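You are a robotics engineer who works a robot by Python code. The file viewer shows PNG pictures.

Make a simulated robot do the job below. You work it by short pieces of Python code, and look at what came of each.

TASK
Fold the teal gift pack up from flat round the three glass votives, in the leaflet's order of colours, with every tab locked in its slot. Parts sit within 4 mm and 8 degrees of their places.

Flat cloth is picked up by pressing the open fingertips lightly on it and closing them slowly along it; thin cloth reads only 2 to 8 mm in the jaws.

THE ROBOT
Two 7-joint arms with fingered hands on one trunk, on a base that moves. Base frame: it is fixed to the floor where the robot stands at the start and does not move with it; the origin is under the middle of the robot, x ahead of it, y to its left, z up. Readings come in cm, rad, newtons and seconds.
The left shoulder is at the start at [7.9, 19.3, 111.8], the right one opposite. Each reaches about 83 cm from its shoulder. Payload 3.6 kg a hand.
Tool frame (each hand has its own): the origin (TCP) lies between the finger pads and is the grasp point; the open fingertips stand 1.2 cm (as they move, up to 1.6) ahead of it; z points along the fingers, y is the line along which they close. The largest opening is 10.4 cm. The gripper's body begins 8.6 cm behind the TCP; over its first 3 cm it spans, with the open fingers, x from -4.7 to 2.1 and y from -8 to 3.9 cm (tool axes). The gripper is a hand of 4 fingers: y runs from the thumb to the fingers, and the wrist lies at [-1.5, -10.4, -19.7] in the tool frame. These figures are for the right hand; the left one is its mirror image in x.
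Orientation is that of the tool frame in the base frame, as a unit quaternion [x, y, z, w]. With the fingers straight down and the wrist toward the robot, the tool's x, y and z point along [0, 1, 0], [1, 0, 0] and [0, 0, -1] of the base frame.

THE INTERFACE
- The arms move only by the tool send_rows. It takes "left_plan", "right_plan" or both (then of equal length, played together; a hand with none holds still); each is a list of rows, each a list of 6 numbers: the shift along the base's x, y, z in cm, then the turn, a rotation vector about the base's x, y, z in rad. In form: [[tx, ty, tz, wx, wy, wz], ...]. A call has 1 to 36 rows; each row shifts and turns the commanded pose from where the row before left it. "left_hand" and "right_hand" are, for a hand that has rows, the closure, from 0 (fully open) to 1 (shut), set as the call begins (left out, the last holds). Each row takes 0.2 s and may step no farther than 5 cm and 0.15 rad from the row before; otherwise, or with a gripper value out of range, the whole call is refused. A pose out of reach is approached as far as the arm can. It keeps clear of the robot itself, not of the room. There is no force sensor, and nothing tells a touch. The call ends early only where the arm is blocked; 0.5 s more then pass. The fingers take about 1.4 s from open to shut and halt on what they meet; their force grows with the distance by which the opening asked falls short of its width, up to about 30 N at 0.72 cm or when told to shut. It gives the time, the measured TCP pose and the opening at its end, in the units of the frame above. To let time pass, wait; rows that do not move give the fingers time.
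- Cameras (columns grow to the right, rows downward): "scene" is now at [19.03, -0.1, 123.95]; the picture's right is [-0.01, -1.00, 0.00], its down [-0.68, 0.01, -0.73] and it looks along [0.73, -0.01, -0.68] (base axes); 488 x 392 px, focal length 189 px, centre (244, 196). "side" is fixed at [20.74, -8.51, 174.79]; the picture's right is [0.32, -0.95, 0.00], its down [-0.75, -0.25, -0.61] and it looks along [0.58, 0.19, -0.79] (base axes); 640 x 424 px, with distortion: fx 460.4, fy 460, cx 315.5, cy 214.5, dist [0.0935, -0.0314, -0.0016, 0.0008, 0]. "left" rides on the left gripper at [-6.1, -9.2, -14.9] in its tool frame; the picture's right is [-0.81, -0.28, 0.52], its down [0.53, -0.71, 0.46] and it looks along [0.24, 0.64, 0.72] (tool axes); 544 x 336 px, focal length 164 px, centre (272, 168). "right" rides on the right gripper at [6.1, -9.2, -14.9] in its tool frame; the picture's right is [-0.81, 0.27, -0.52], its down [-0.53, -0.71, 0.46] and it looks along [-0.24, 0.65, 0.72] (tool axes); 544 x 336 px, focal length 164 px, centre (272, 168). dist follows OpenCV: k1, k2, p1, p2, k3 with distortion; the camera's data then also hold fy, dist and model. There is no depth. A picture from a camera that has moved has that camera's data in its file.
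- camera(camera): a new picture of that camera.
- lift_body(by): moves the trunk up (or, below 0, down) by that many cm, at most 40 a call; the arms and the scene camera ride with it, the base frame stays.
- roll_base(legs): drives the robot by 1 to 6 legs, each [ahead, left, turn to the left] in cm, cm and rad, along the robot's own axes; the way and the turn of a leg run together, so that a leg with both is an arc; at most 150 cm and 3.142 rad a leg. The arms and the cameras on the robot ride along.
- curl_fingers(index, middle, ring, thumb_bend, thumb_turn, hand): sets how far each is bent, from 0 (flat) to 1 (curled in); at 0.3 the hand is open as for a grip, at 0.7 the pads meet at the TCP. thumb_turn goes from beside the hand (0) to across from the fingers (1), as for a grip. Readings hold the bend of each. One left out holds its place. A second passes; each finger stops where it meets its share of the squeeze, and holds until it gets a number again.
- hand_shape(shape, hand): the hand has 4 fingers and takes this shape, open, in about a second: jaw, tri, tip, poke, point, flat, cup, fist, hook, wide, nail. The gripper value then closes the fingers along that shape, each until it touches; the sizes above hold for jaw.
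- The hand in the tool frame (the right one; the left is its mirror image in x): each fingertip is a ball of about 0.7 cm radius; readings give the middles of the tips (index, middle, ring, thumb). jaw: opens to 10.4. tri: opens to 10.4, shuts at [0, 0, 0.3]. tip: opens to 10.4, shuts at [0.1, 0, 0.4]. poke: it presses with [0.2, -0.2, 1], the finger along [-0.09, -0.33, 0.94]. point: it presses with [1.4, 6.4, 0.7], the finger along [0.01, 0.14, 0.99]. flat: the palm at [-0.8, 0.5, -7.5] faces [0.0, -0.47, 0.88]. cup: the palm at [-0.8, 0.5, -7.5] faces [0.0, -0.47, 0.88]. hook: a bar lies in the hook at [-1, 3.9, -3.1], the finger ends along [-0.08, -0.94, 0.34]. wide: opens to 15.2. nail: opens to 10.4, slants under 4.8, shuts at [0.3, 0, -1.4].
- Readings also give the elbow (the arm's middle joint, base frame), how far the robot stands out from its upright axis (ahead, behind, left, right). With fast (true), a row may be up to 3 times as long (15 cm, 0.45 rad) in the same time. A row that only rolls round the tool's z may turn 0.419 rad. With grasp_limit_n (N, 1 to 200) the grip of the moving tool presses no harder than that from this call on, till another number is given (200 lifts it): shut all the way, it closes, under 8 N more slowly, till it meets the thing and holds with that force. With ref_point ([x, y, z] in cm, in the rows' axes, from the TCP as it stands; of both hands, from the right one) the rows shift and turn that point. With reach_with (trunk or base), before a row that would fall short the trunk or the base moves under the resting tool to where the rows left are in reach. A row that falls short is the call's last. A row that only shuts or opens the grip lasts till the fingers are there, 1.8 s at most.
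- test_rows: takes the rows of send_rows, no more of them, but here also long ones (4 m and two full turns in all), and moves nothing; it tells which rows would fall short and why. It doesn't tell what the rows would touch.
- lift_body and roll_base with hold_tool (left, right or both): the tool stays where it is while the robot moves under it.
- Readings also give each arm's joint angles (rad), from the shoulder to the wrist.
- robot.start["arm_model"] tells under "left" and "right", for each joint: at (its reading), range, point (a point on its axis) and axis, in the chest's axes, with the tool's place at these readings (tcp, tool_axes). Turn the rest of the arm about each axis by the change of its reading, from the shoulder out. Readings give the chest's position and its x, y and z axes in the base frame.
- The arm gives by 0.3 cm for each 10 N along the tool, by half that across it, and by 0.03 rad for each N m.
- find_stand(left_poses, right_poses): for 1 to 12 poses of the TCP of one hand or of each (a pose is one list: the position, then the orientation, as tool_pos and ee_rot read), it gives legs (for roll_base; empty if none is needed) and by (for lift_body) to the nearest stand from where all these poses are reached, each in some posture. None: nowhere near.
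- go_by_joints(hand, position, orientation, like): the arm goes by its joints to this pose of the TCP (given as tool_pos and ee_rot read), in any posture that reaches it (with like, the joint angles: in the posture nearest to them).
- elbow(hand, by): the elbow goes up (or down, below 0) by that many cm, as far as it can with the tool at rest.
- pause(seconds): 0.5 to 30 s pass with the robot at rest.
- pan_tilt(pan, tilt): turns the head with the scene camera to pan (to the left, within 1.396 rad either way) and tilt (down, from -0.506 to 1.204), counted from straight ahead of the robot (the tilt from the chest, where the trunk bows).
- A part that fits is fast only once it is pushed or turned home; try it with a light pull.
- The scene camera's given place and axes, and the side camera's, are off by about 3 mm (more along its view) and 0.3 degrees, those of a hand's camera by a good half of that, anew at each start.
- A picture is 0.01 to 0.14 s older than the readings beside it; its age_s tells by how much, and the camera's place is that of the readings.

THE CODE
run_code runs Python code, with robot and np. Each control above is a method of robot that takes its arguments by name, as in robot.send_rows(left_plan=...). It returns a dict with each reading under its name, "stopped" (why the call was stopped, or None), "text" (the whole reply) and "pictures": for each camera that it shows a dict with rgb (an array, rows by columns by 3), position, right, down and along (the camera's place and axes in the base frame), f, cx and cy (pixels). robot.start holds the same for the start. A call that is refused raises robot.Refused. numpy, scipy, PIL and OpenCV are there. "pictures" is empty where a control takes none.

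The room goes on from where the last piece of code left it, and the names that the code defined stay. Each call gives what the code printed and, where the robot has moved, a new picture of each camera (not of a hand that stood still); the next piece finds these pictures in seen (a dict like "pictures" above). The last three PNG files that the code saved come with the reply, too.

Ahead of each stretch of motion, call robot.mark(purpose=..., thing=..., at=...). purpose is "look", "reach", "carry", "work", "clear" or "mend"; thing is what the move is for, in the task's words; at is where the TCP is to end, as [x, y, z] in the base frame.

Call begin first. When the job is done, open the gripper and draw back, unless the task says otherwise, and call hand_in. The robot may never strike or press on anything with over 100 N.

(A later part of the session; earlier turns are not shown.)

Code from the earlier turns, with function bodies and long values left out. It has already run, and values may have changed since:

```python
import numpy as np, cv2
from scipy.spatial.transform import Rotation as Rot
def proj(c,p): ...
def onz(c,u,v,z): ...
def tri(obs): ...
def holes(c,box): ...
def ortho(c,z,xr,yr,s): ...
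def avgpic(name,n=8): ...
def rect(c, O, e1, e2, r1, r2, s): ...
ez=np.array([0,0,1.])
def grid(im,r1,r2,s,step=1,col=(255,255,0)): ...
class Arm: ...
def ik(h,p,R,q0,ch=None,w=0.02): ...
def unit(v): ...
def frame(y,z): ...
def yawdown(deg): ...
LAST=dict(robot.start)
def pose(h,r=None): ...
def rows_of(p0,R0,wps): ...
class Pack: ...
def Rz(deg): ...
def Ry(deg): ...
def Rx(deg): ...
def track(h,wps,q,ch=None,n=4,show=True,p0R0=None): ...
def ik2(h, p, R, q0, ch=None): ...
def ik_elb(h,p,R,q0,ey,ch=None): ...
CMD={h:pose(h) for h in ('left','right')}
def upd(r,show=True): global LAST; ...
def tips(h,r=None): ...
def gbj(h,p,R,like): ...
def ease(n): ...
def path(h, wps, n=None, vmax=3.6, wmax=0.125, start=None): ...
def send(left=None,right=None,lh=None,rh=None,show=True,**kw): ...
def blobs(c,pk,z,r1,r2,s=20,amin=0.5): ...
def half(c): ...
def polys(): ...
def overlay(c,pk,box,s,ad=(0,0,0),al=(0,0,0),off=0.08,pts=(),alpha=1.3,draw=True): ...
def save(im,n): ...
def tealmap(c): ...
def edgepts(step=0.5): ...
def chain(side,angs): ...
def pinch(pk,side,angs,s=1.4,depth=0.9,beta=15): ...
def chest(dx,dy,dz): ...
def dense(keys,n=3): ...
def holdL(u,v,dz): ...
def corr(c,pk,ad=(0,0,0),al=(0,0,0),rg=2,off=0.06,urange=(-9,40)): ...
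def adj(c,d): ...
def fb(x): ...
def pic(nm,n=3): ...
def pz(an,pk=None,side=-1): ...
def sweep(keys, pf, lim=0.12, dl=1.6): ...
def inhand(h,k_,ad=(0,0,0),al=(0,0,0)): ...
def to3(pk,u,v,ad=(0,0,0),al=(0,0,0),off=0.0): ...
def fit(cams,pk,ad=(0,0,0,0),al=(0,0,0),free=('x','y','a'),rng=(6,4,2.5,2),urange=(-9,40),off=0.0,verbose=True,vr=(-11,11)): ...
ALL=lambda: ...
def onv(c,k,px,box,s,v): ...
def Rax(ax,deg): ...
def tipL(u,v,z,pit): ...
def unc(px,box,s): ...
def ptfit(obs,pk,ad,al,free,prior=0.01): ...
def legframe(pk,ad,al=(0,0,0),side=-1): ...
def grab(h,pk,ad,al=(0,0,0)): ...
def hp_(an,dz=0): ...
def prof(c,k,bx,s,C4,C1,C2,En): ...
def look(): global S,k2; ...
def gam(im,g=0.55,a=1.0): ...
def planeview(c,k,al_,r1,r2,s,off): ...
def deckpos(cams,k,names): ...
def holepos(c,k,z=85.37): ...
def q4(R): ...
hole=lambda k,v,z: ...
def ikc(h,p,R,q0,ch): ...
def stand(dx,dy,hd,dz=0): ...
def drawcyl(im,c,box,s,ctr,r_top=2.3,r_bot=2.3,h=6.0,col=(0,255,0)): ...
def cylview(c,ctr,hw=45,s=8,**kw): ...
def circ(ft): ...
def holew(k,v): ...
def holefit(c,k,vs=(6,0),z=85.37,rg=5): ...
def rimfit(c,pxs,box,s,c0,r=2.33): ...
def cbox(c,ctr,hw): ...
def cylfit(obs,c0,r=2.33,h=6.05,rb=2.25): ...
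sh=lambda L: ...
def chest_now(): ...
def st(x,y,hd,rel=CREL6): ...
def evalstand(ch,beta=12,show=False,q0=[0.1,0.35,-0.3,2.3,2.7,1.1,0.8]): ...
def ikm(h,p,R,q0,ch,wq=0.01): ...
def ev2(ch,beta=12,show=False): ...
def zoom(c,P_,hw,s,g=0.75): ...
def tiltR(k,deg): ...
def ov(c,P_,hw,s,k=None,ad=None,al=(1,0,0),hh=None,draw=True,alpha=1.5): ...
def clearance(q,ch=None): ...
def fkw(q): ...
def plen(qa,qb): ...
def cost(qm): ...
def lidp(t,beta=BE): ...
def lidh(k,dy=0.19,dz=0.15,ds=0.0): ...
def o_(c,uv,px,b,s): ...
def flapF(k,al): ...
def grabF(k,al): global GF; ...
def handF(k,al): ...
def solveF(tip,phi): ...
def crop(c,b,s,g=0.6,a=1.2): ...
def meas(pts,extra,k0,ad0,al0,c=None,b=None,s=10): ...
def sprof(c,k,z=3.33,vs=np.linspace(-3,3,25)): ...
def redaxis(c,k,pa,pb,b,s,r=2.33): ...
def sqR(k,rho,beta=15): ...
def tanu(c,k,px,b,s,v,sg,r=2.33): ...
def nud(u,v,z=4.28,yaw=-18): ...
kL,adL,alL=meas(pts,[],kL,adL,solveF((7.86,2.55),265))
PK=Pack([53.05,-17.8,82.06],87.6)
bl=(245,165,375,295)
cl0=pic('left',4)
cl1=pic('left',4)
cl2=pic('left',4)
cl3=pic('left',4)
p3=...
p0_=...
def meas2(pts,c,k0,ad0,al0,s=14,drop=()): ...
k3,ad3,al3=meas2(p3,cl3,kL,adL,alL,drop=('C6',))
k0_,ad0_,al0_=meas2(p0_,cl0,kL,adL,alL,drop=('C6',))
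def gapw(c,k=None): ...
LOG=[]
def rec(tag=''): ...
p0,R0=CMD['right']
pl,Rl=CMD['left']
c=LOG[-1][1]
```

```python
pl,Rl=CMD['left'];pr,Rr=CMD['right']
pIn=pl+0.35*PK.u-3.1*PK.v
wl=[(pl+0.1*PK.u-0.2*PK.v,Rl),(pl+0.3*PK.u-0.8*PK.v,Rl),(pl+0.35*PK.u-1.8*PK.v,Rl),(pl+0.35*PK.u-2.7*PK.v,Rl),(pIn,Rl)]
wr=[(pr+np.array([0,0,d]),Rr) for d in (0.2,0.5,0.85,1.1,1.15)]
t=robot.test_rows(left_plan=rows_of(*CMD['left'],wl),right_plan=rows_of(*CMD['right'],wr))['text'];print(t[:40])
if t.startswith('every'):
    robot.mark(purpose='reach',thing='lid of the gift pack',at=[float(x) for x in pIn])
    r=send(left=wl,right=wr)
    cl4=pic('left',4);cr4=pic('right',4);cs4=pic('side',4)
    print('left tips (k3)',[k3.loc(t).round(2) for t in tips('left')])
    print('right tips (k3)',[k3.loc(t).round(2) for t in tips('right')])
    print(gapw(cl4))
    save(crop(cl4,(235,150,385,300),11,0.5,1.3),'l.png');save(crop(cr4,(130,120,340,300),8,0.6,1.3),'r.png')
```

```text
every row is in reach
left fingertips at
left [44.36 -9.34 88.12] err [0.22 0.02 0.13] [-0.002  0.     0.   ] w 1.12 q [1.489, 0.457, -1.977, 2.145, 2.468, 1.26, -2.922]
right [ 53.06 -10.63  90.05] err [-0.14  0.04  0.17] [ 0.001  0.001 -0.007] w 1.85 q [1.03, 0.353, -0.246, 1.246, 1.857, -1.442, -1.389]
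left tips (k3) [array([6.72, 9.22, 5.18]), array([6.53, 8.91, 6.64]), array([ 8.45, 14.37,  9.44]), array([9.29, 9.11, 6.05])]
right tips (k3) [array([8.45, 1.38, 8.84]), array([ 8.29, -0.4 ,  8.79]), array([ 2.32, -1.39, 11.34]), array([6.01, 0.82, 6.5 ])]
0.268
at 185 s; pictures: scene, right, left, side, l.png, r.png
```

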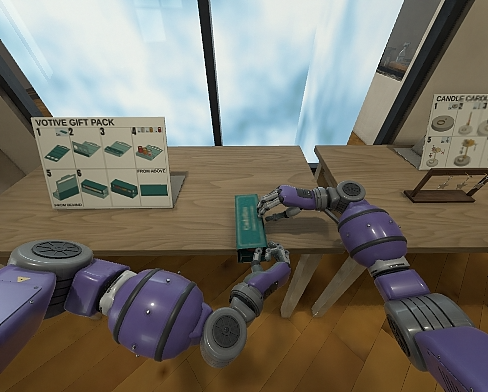

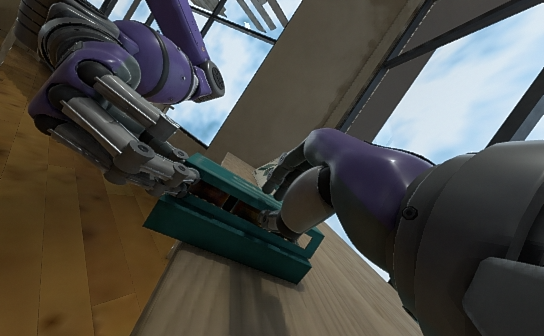

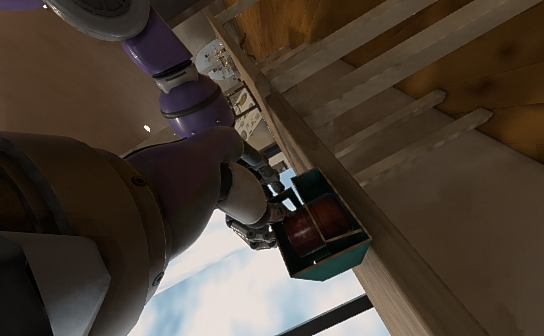

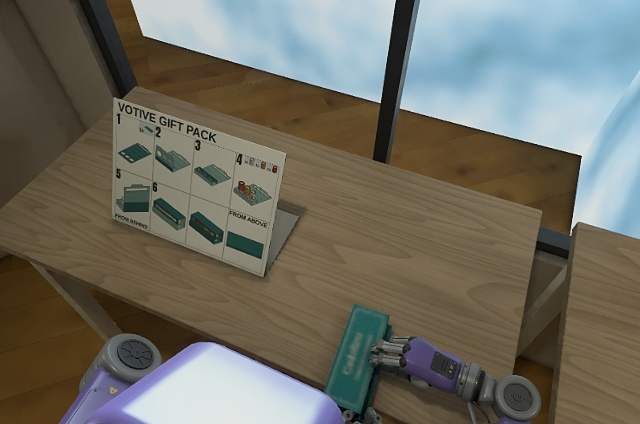

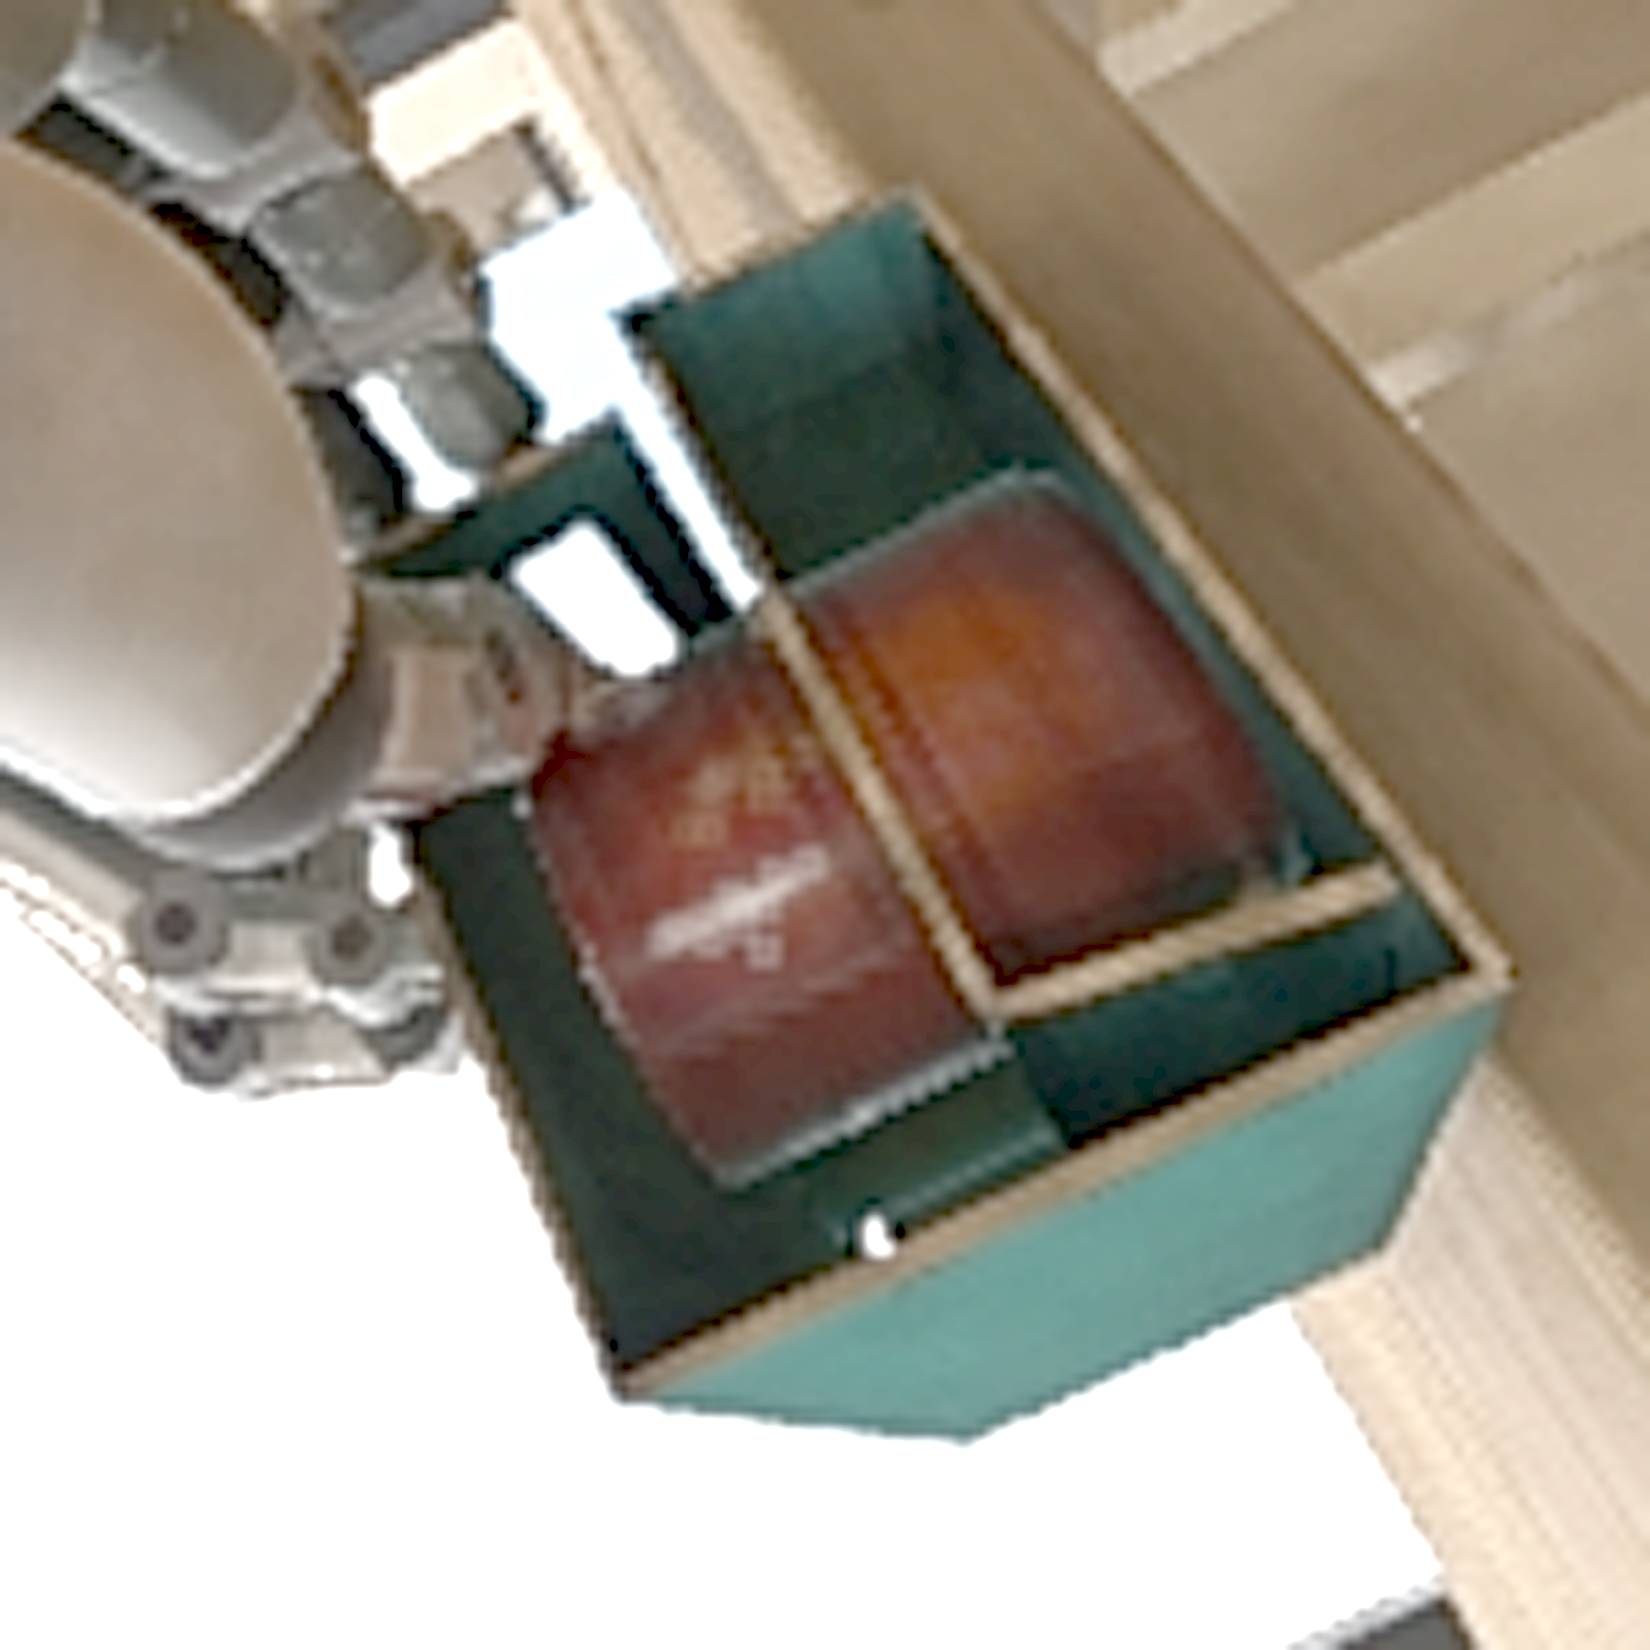

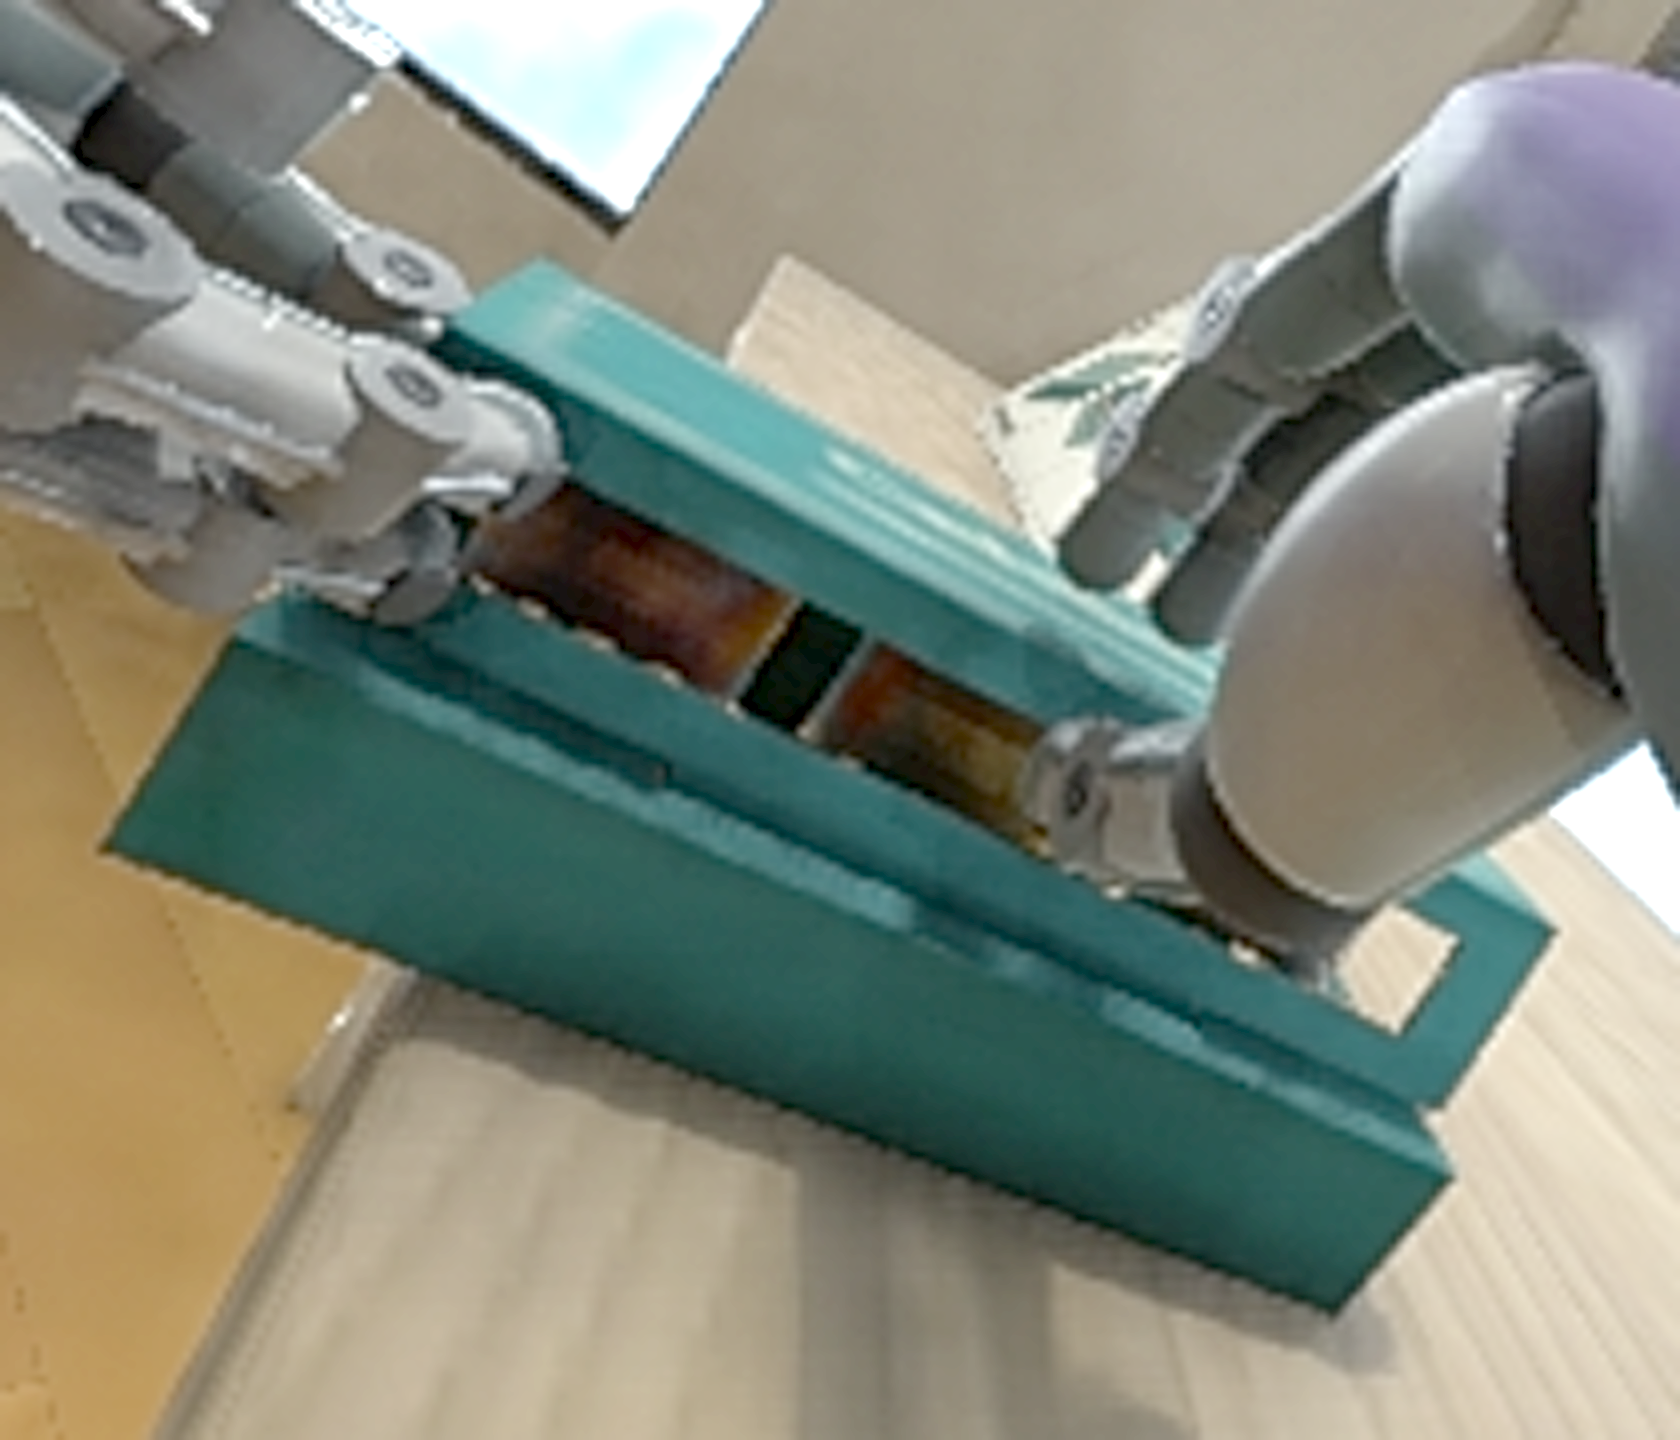

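```python
b4=(235,150,385,300)
def meas3(pts,c,k0,ad0,al0,b,s,drop=()):
    UV={'C1':(7.4,9.8),'C2':(4.15,9.8),'C3':(-3.07,9.8),'C4':(15.5,9.8),'C5':(22.5,9.8),'C6':(29.7,9.8),'E6':(33.35,9.8),'C5f':(22.5,-9.8),'C4f':(15.5,-9.8),'leg':(-6.1,9.8)}
    obs=[o_(c,UV[k],px,b,s) for k,px in pts.items() if k not in drop]
    k,ad,al=ptfit(obs,k0,ad0,al0,('x','y','z','a','d1','d2','d3','l1','l2','l3'))
    for n,px in pts.items(): print(n,onv(c,k,px,b,s,UV[n][1]).round(2),end='; ')
    print('\nphi',sum(al))
    return k,ad,al
p4={'C1':(908,192),'C2':(614,312),'C3':(992,1012),'leg':(1394,876),'C4':(1504,978),'C5':(622,1388),'E6':(618,414),'C4f':(1384,1250),'C5f':(966,1442)}
k4,ad4,al4=meas3(p4,cl4,k3,ad3,al3,b4,11)
pl,Rl=CMD['left']
wl=[(pl+np.array([0,0,d]),Rl) for d in (0.25,0.5,0.75,0.95)]
t=robot.test_rows(left_plan=rows_of(*CMD['left'],wl))['text'];print(t[:22])
if t.startswith('every'):
    robot.mark(purpose='work',thing='lid tab of the gift pack (light pull)',at=[float(x) for x in wl[-1][0]])
    r=send(left=wl)
    cl5=pic('left',4);cr5=pic('right',4);cs5=pic('side',4)
    print('left tips (k3)',[k3.loc(t).round(2) for t in tips('left')])
    save(crop(cl5,b4,11,0.5,1.3),'l.png');save(crop(cr5,(130,120,340,300),8,0.6,1.3),'r.png')
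```

```text
{'x': 53.17, 'y': -17.63, 'z': 82.14, 'a': 87.61, 'd1': 83.05, 'd2': 96.91, 'd3': 82.24, 'l1': 91.28, 'l2': 86.39, 'l3': 90.74} [ 0.5 -0.3 -0.1  0.4  0.2 -0.3 -0.3  0.2  0.  -0.1 -0.3  0.1 -0.  -0.  -0.1  0.1  0.1 -0.2]
C1 [7.4  0.06]; C2 [6.97 3.19]; C3 [14.24  3.26]; leg [14.64  0.2 ]; C4 [15.5  0. ]; C5 [15.34  6.97]; E6 [8.05 3.64]; C4f [15.49 -0.03]; C5f [15.36  7.02]; 
phi 268.4122444550658
every row is in reach

left [44.41 -9.17 88.78] err [ 0.27  0.19 -0.16] [-0.002  0.     0.   ] w 1.38 q [1.501, 0.463, -1.969, 2.168, 2.485, 1.264, -2.936]
right [ 53.08 -10.64  90.04] err [-0.12  0.03  0.16] [ 0.001  0.002 -0.005] w 1.85 q [1.03, 0.353, -0.246, 1.246, 1.857, -1.443, -1.389]
left tips (k3) [array([6.89, 9.18, 5.84]), array([6.71, 8.87, 7.3 ]), array([ 8.62, 14.33, 10.1 ]), array([9.35, 9.07, 6.63])]
at 187 s; pictures: scene, left, side, l.png, r.png
```

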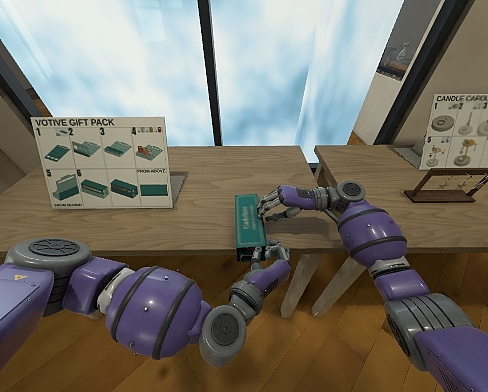

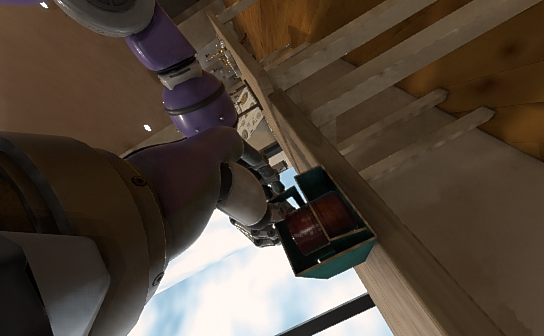

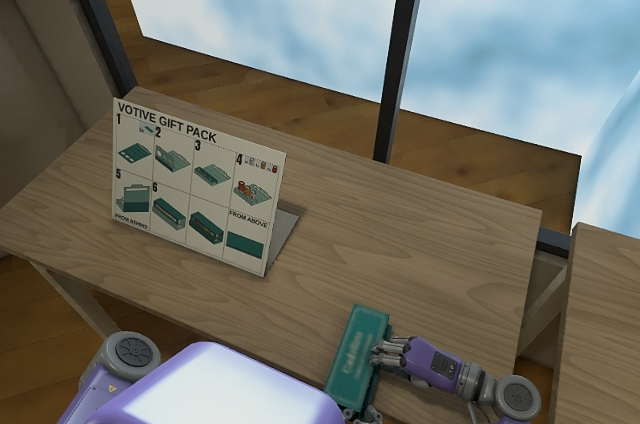

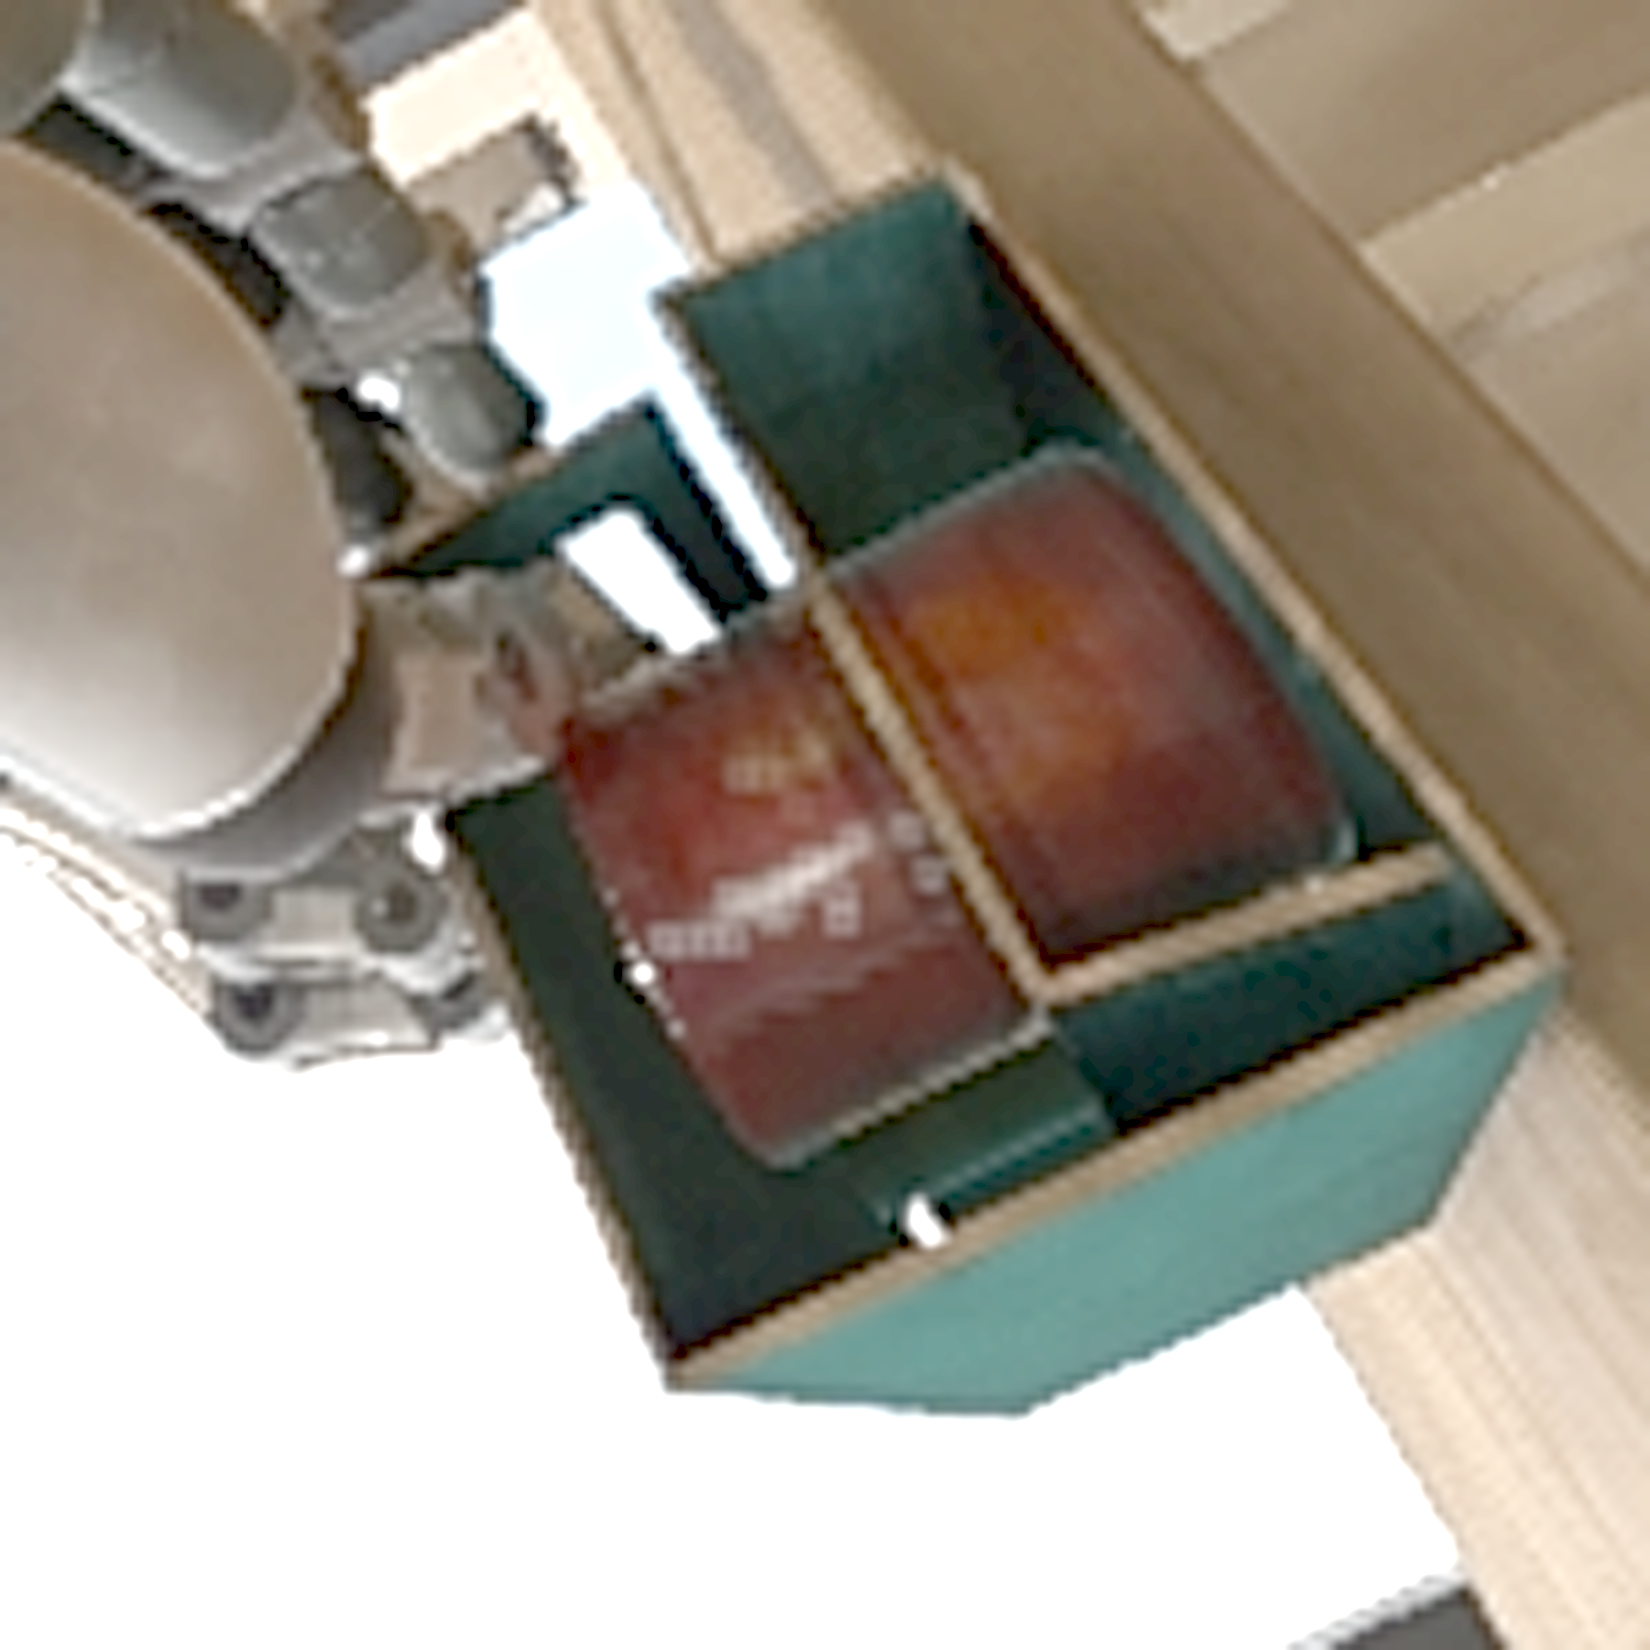

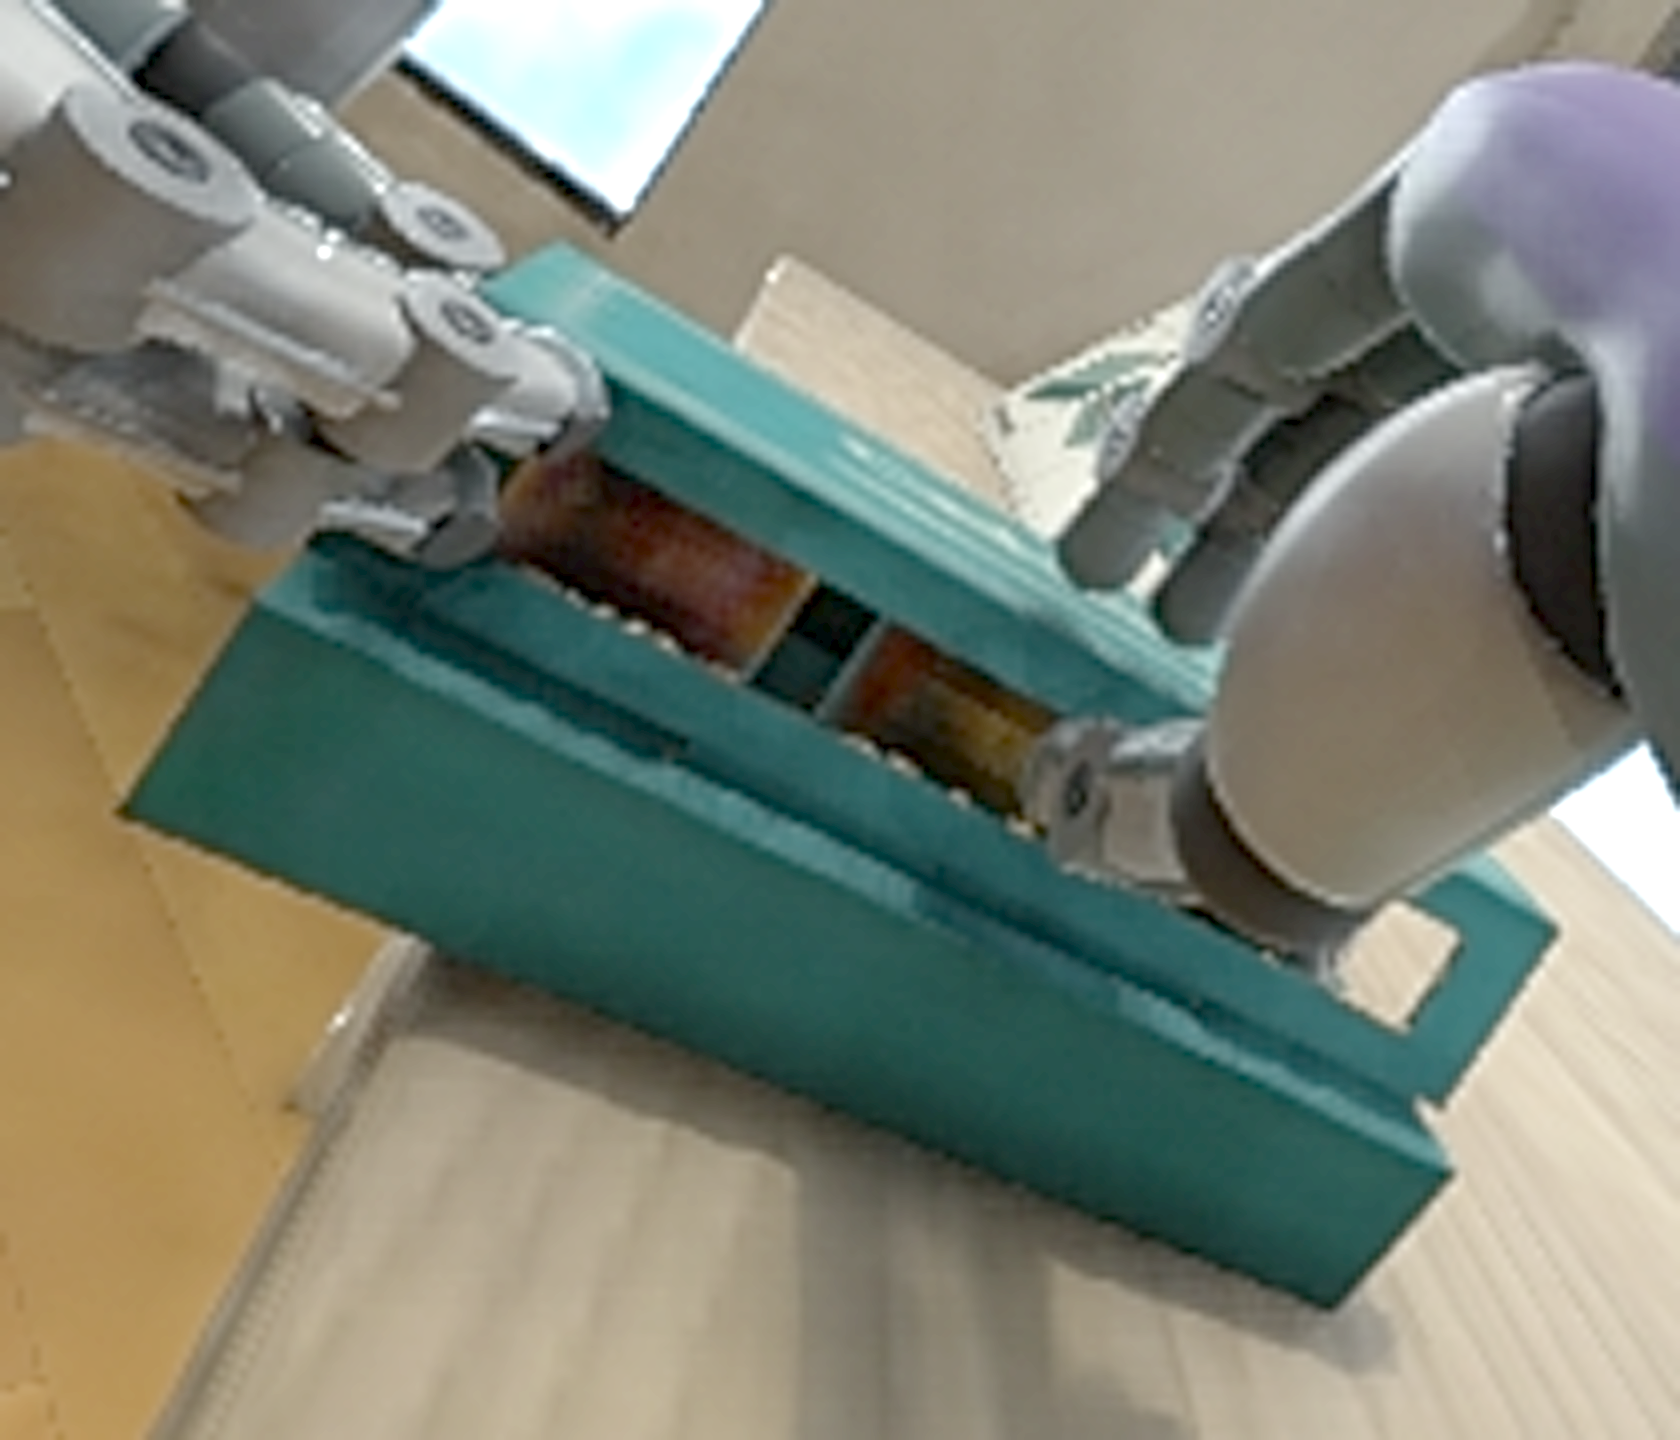

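```python
def rect(c,k,v=9.8,res=0.01):
    us=np.arange(6.2,16.4,res);zs=np.arange(8.0,-0.8,-res)
    UU,ZZ=np.meshgrid(us,zs);P_=k.w(0,v,0)+UU[...,None]*k.u+ZZ[...,None]*ez
    q=proj(half(c),P_).astype(np.float32)
    return cv2.remap(c['rgb'].astype(np.float32),q[...,0],q[...,1],cv2.INTER_CUBIC)
def prof(c,k,a,b,w=0.35,n=25,v=9.8):
    a=np.array(a,float);b=np.array(b,float);d=unit(b-a);nn=np.array([-d[1],d[0]]);ts=np.arange(-w,w+1e-6,0.01)
    S=np.array([a+(b-a)*s for s in np.linspace(0,1,n)]);Q=S[:,None,:]+ts[None,:,None]*nn
    P_=k.w(0,v,0)+Q[...,:1]*k.u+Q[...,1:]*ez;q=proj(half(c),P_).astype(np.float32)
    return S,nn,ts,cv2.remap(c['rgb'].astype(np.float32),q[...,0],q[...,1],cv2.INTER_CUBIC)
def fitline(Pn):
    m=Pn.mean(0);_,_,V=np.linalg.svd(Pn-m);d=V[0]*np.sign(V[0]@(Pn[-1]-Pn[0]));return m,np.degrees(np.arctan2(d[1],d[0]))%360,np.std((Pn-m)@V[1])
def ridge(c,k,a,b,ch=1,w=0.25):
    S,nn,ts,I=prof(c,k,a,b,w);g=I[...,ch];out=[]
    for s,gi in zip(S,g):
        th=(gi.max()+max(gi[0],gi[-1],gi.min()))/2;ww=np.clip(gi-th,0,None);out.append(s+nn*(ww@ts)/max(ww.sum(),1e-6))
    return fitline(np.array(out))
def edge(c,k,a,b,sg,ch=0,w=0.25):
    S,nn,ts,I=prof(c,k,a,b,w);g=np.log(np.clip(I[...,ch],8,None)+10);out=[]
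    for s,gi in zip(S,g):
        dg=np.clip(sg*np.gradient(gi),0,None);ww=np.clip(dg-0.5*dg.max(),0,None);out.append(s+nn*(ww@ts)/max(ww.sum(),1e-6))
    return fitline(np.array(out))
for nm,c,k in (('cl0',cl0,k0_),('cl1',cl1,k3),('cl2',cl2,k3),('cl3',cl3,k3),('cl4',cl4,k4)):
    deck=ridge(c,k,(9.6,3.24),(13.9,3.24));leg=ridge(c,k,(14.3,2.9),(14.62,0.5));back=edge(c,k,(15.42,0.5),(15.3,4.5),-1)
    base=edge(c,k,(8.0,0.08),(15.0,0.08),-1);fw=edge(c,k,(7.43,0.4),(7.15,2.8),1)
    print(nm,'base',round(base[1],1),'fw',round(fw[1],1),round(fw[2],3),'deck',round(deck[1],1),round(deck[2],3),'leg',round(leg[1],1),round(leg[2],3),'back',round(back[1],1))
im=np.clip(rect(cl4,k4),0,255).astype(np.uint8);save(gam(cv2.resize(im,None,fx=1.7,fy=1.7),0.5,1.3),'a.png')
```

```text
cl0 base 359.6 fw 96.9 0.044 deck 0.4 0.007 leg 276.8 0.044 back 93.1
cl1 base 359.8 fw 97.7 0.043 deck 359.8 0.026 leg 277.6 0.011 back 93.1
cl2 base 359.8 fw 97.9 0.043 deck 358.5 0.057 leg 276.8 0.047 back 93.2
cl3 base 359.9 fw 96.7 0.041 deck 358.1 0.056 leg 277.3 0.013 back 93.2
cl4 base 360.0 fw 95.8 0.057 deck 358.4 0.054 leg 277.7 0.008 back 91.1
at 187 s; pictures: a.png
```

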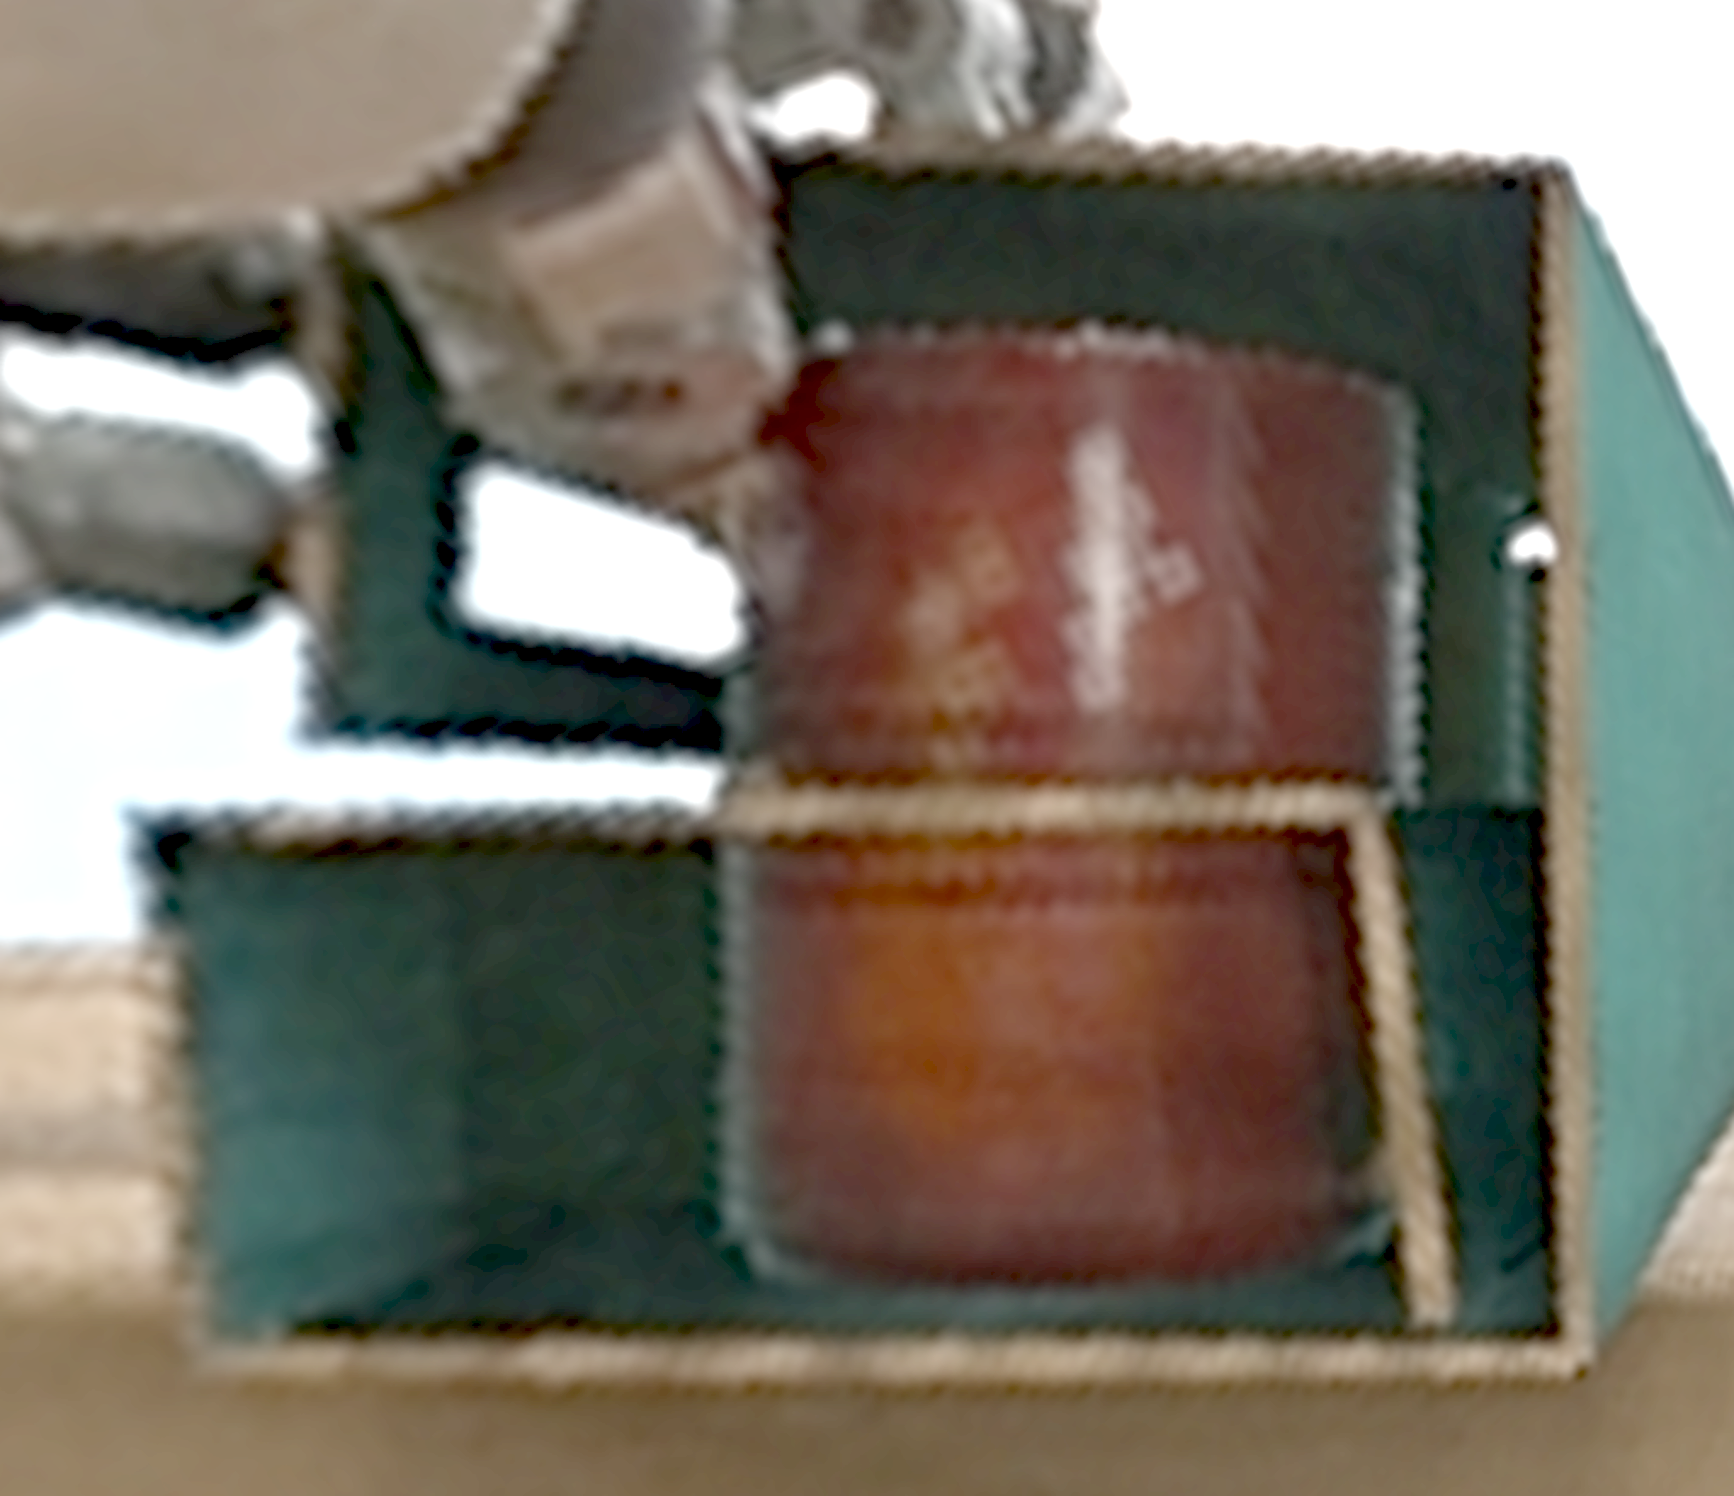

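```python
pl,Rl=CMD['left'];pr,Rr=CMD['right']
ft=np.array(LAST['left_fingertips']);print(ft)
# unloaded tip places in the tool frame, from the reading before the pull
pm=np.array([44.36,-9.34,88.12]);I_=Rl.T@(k3.w(6.72,9.22,5.18)-pm);T_=Rl.T@(k3.w(9.29,9.11,6.05)-pm);print(I_,T_)
d=Rl@(T_-I_);a=np.arctan2(d[2],d@k4.u);print(np.degrees(a))
best=None
for sg in (1,-1):
    Rn=Rot.from_rotvec(sg*a*k4.v).as_matrix()@Rl;dd=Rn@(T_-I_)
    if abs(dd[2])<0.05: best=Rn
Rn=best;dd=Rn@(T_-I_);yaw=np.arctan2(dd@k4.v,dd@k4.u)
for sg in (1,-1):
    R2=Rot.from_rotvec(sg*yaw*ez).as_matrix()@Rn
    if abs((R2@(T_-I_))@k4.v)<0.02: RP=R2
MID=(I_+T_)/2
def pushp(v,u=11.25,z=3.25): return (k4.w(u,v,z)-RP@MID-np.array([0.22,0.05,0.0]),RP)
down=pl+np.array([0,0,-0.95])
wl=[(pl+np.array([0,0,-0.3]),Rl),(pl+np.array([0,0,-0.6]),Rl),(down+np.array([0,0,0.05]),Rl),(down+0.4*k4.v-0.1*ez,Rl),(down+1.5*k4.v-0.15*ez,Rl)]
wl+=path('left',[(down+2.5*k4.v+0.3*k4.u-0.4*ez,Rl),pushp(11.25)],n=6,start=wl[-1])
pR=pr-11*PK.u+9*ez+3*PK.v
wr=[(pr,Rr)]*2+path('right',[(pr-1.5*PK.u+2.5*ez,Rr),(pR,Rr)],n=len(wl)-2)
print(len(wl),len(wr),[k4.loc(w[0]+w[1]@T_).round(2) for w in wl])
t=robot.test_rows(left_plan=rows_of(*CMD['left'],wl),right_plan=rows_of(*CMD['right'],wr))['text'];print(t[:300])
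t2=robot.test_rows(left_plan=rows_of(*CMD['left'],wl+[pushp(v) for v in (10,8,6.5,5.1)]))['text'];print(t2[:200])
```

```text
[[-0.73  1.24  0.35]
 [ 0.77  1.34  0.4 ]
 [ 2.47 -0.72 -5.45]
 [-0.07 -1.26  0.34]]
[-0.723  1.239  0.349] [ 0.    -1.378  0.328]
18.70192238016252
11 11 [array([9.27, 9.04, 6.53]), array([9.27, 9.04, 6.23]), array([9.27, 9.04, 5.93]), array([9.27, 9.44, 5.78]), array([ 9.27, 10.54,  5.73]), array([ 9.59, 11.54,  5.47]), array([10.3 , 11.58,  4.89]), array([11.01, 11.6 ,  4.33]), array([11.71, 11.58,  3.81]), array([12.27, 11.52,  3.43]), array([12.55, 11.47,  3.25])]
every row is in reach
left fingertips at the last pose, as now bent (base frame): [[42.2, -7.3, 85.3], [42.5, -6.9, 86.8], [37.0, -4.3, 88.9], [42.3, -4.6, 85.3]]
right fingertips at the last pose, as now bent (base frame): [[49.1, -19.9, 99.9], [50.8, -20.2, 99.9], [51.6, -26.2, 102.4], [49.6, -22.
every row is in reach
left fingertips at the last pose, as now bent (base frame): [[48.4, -7.5, 85.3], [48.7, -7.2, 86.8], [43.1, -4.5, 88.9], [48.4, -4.8, 85.3]]
at 187 s; pictures: scene, side
```

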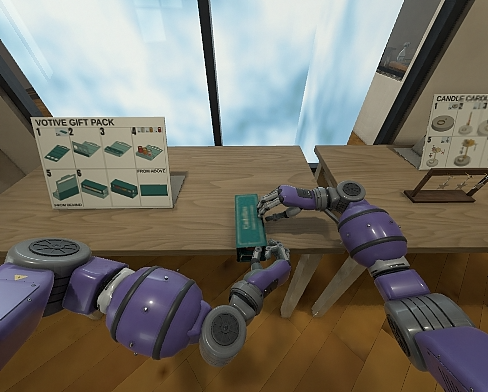

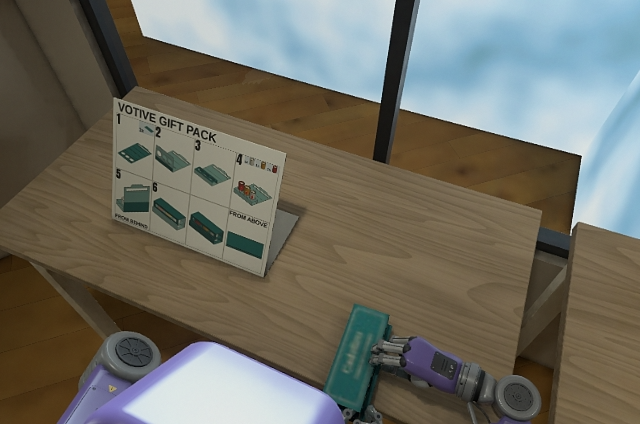

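```python
robot.mark(purpose='reach',thing='gift pack (near end, to push it onto the table)',at=[float(x) for x in wl[-1][0]])
r=send(left=wl,right=wr,rh=0.0)
cl6=pic('left',4);cr6=pic('right',4)
print('left tips (k4)',[k4.loc(t).round(2) for t in tips('left')])
q=proj(half(cl6),k4.w(11.3,9.8,3.5));b6=(int(q[0])-70,int(q[1])-70,int(q[0])+70,int(q[1])+70);print(b6)
save(np.hstack([crop(cl6,b6,7,0.5,1.3),overlay(cl6,k4,b6,7,ad4,al4,0.0,alpha=2)]),'l.png')
q=proj(half(cr6),k4.w(8,2,3.5));b7=(int(q[0])-80,int(q[1])-55,int(q[0])+80,int(q[1])+55)
save(crop(cr6,b7,10,0.6,1.3),'r.png')
```

```text
left [42.06 -5.89 85.79] err [ 0.15  0.04 -0.01] [ 0.001  0.001 -0.008] w 1.4 q [1.335, 0.56, -2.035, 2.084, 2.03, 1.281, -2.505]
right [ 49.84 -21.58  99.08] err [ 0.1  -0.05  0.2 ] [ 0.001  0.001 -0.007] w 10.19 q [1.044, 0.588, -0.098, 1.382, 2.037, -1.597, -1.213]
left tips (k4) [array([ 9.88, 11.33,  3.23]), array([10.18, 11.03,  4.67]), array([12.7 , 16.58,  6.72]), array([12.62, 11.33,  3.32])]
(210, 132, 350, 272)
at 190 s; pictures: scene, right, left, side, l.png, r.png
```

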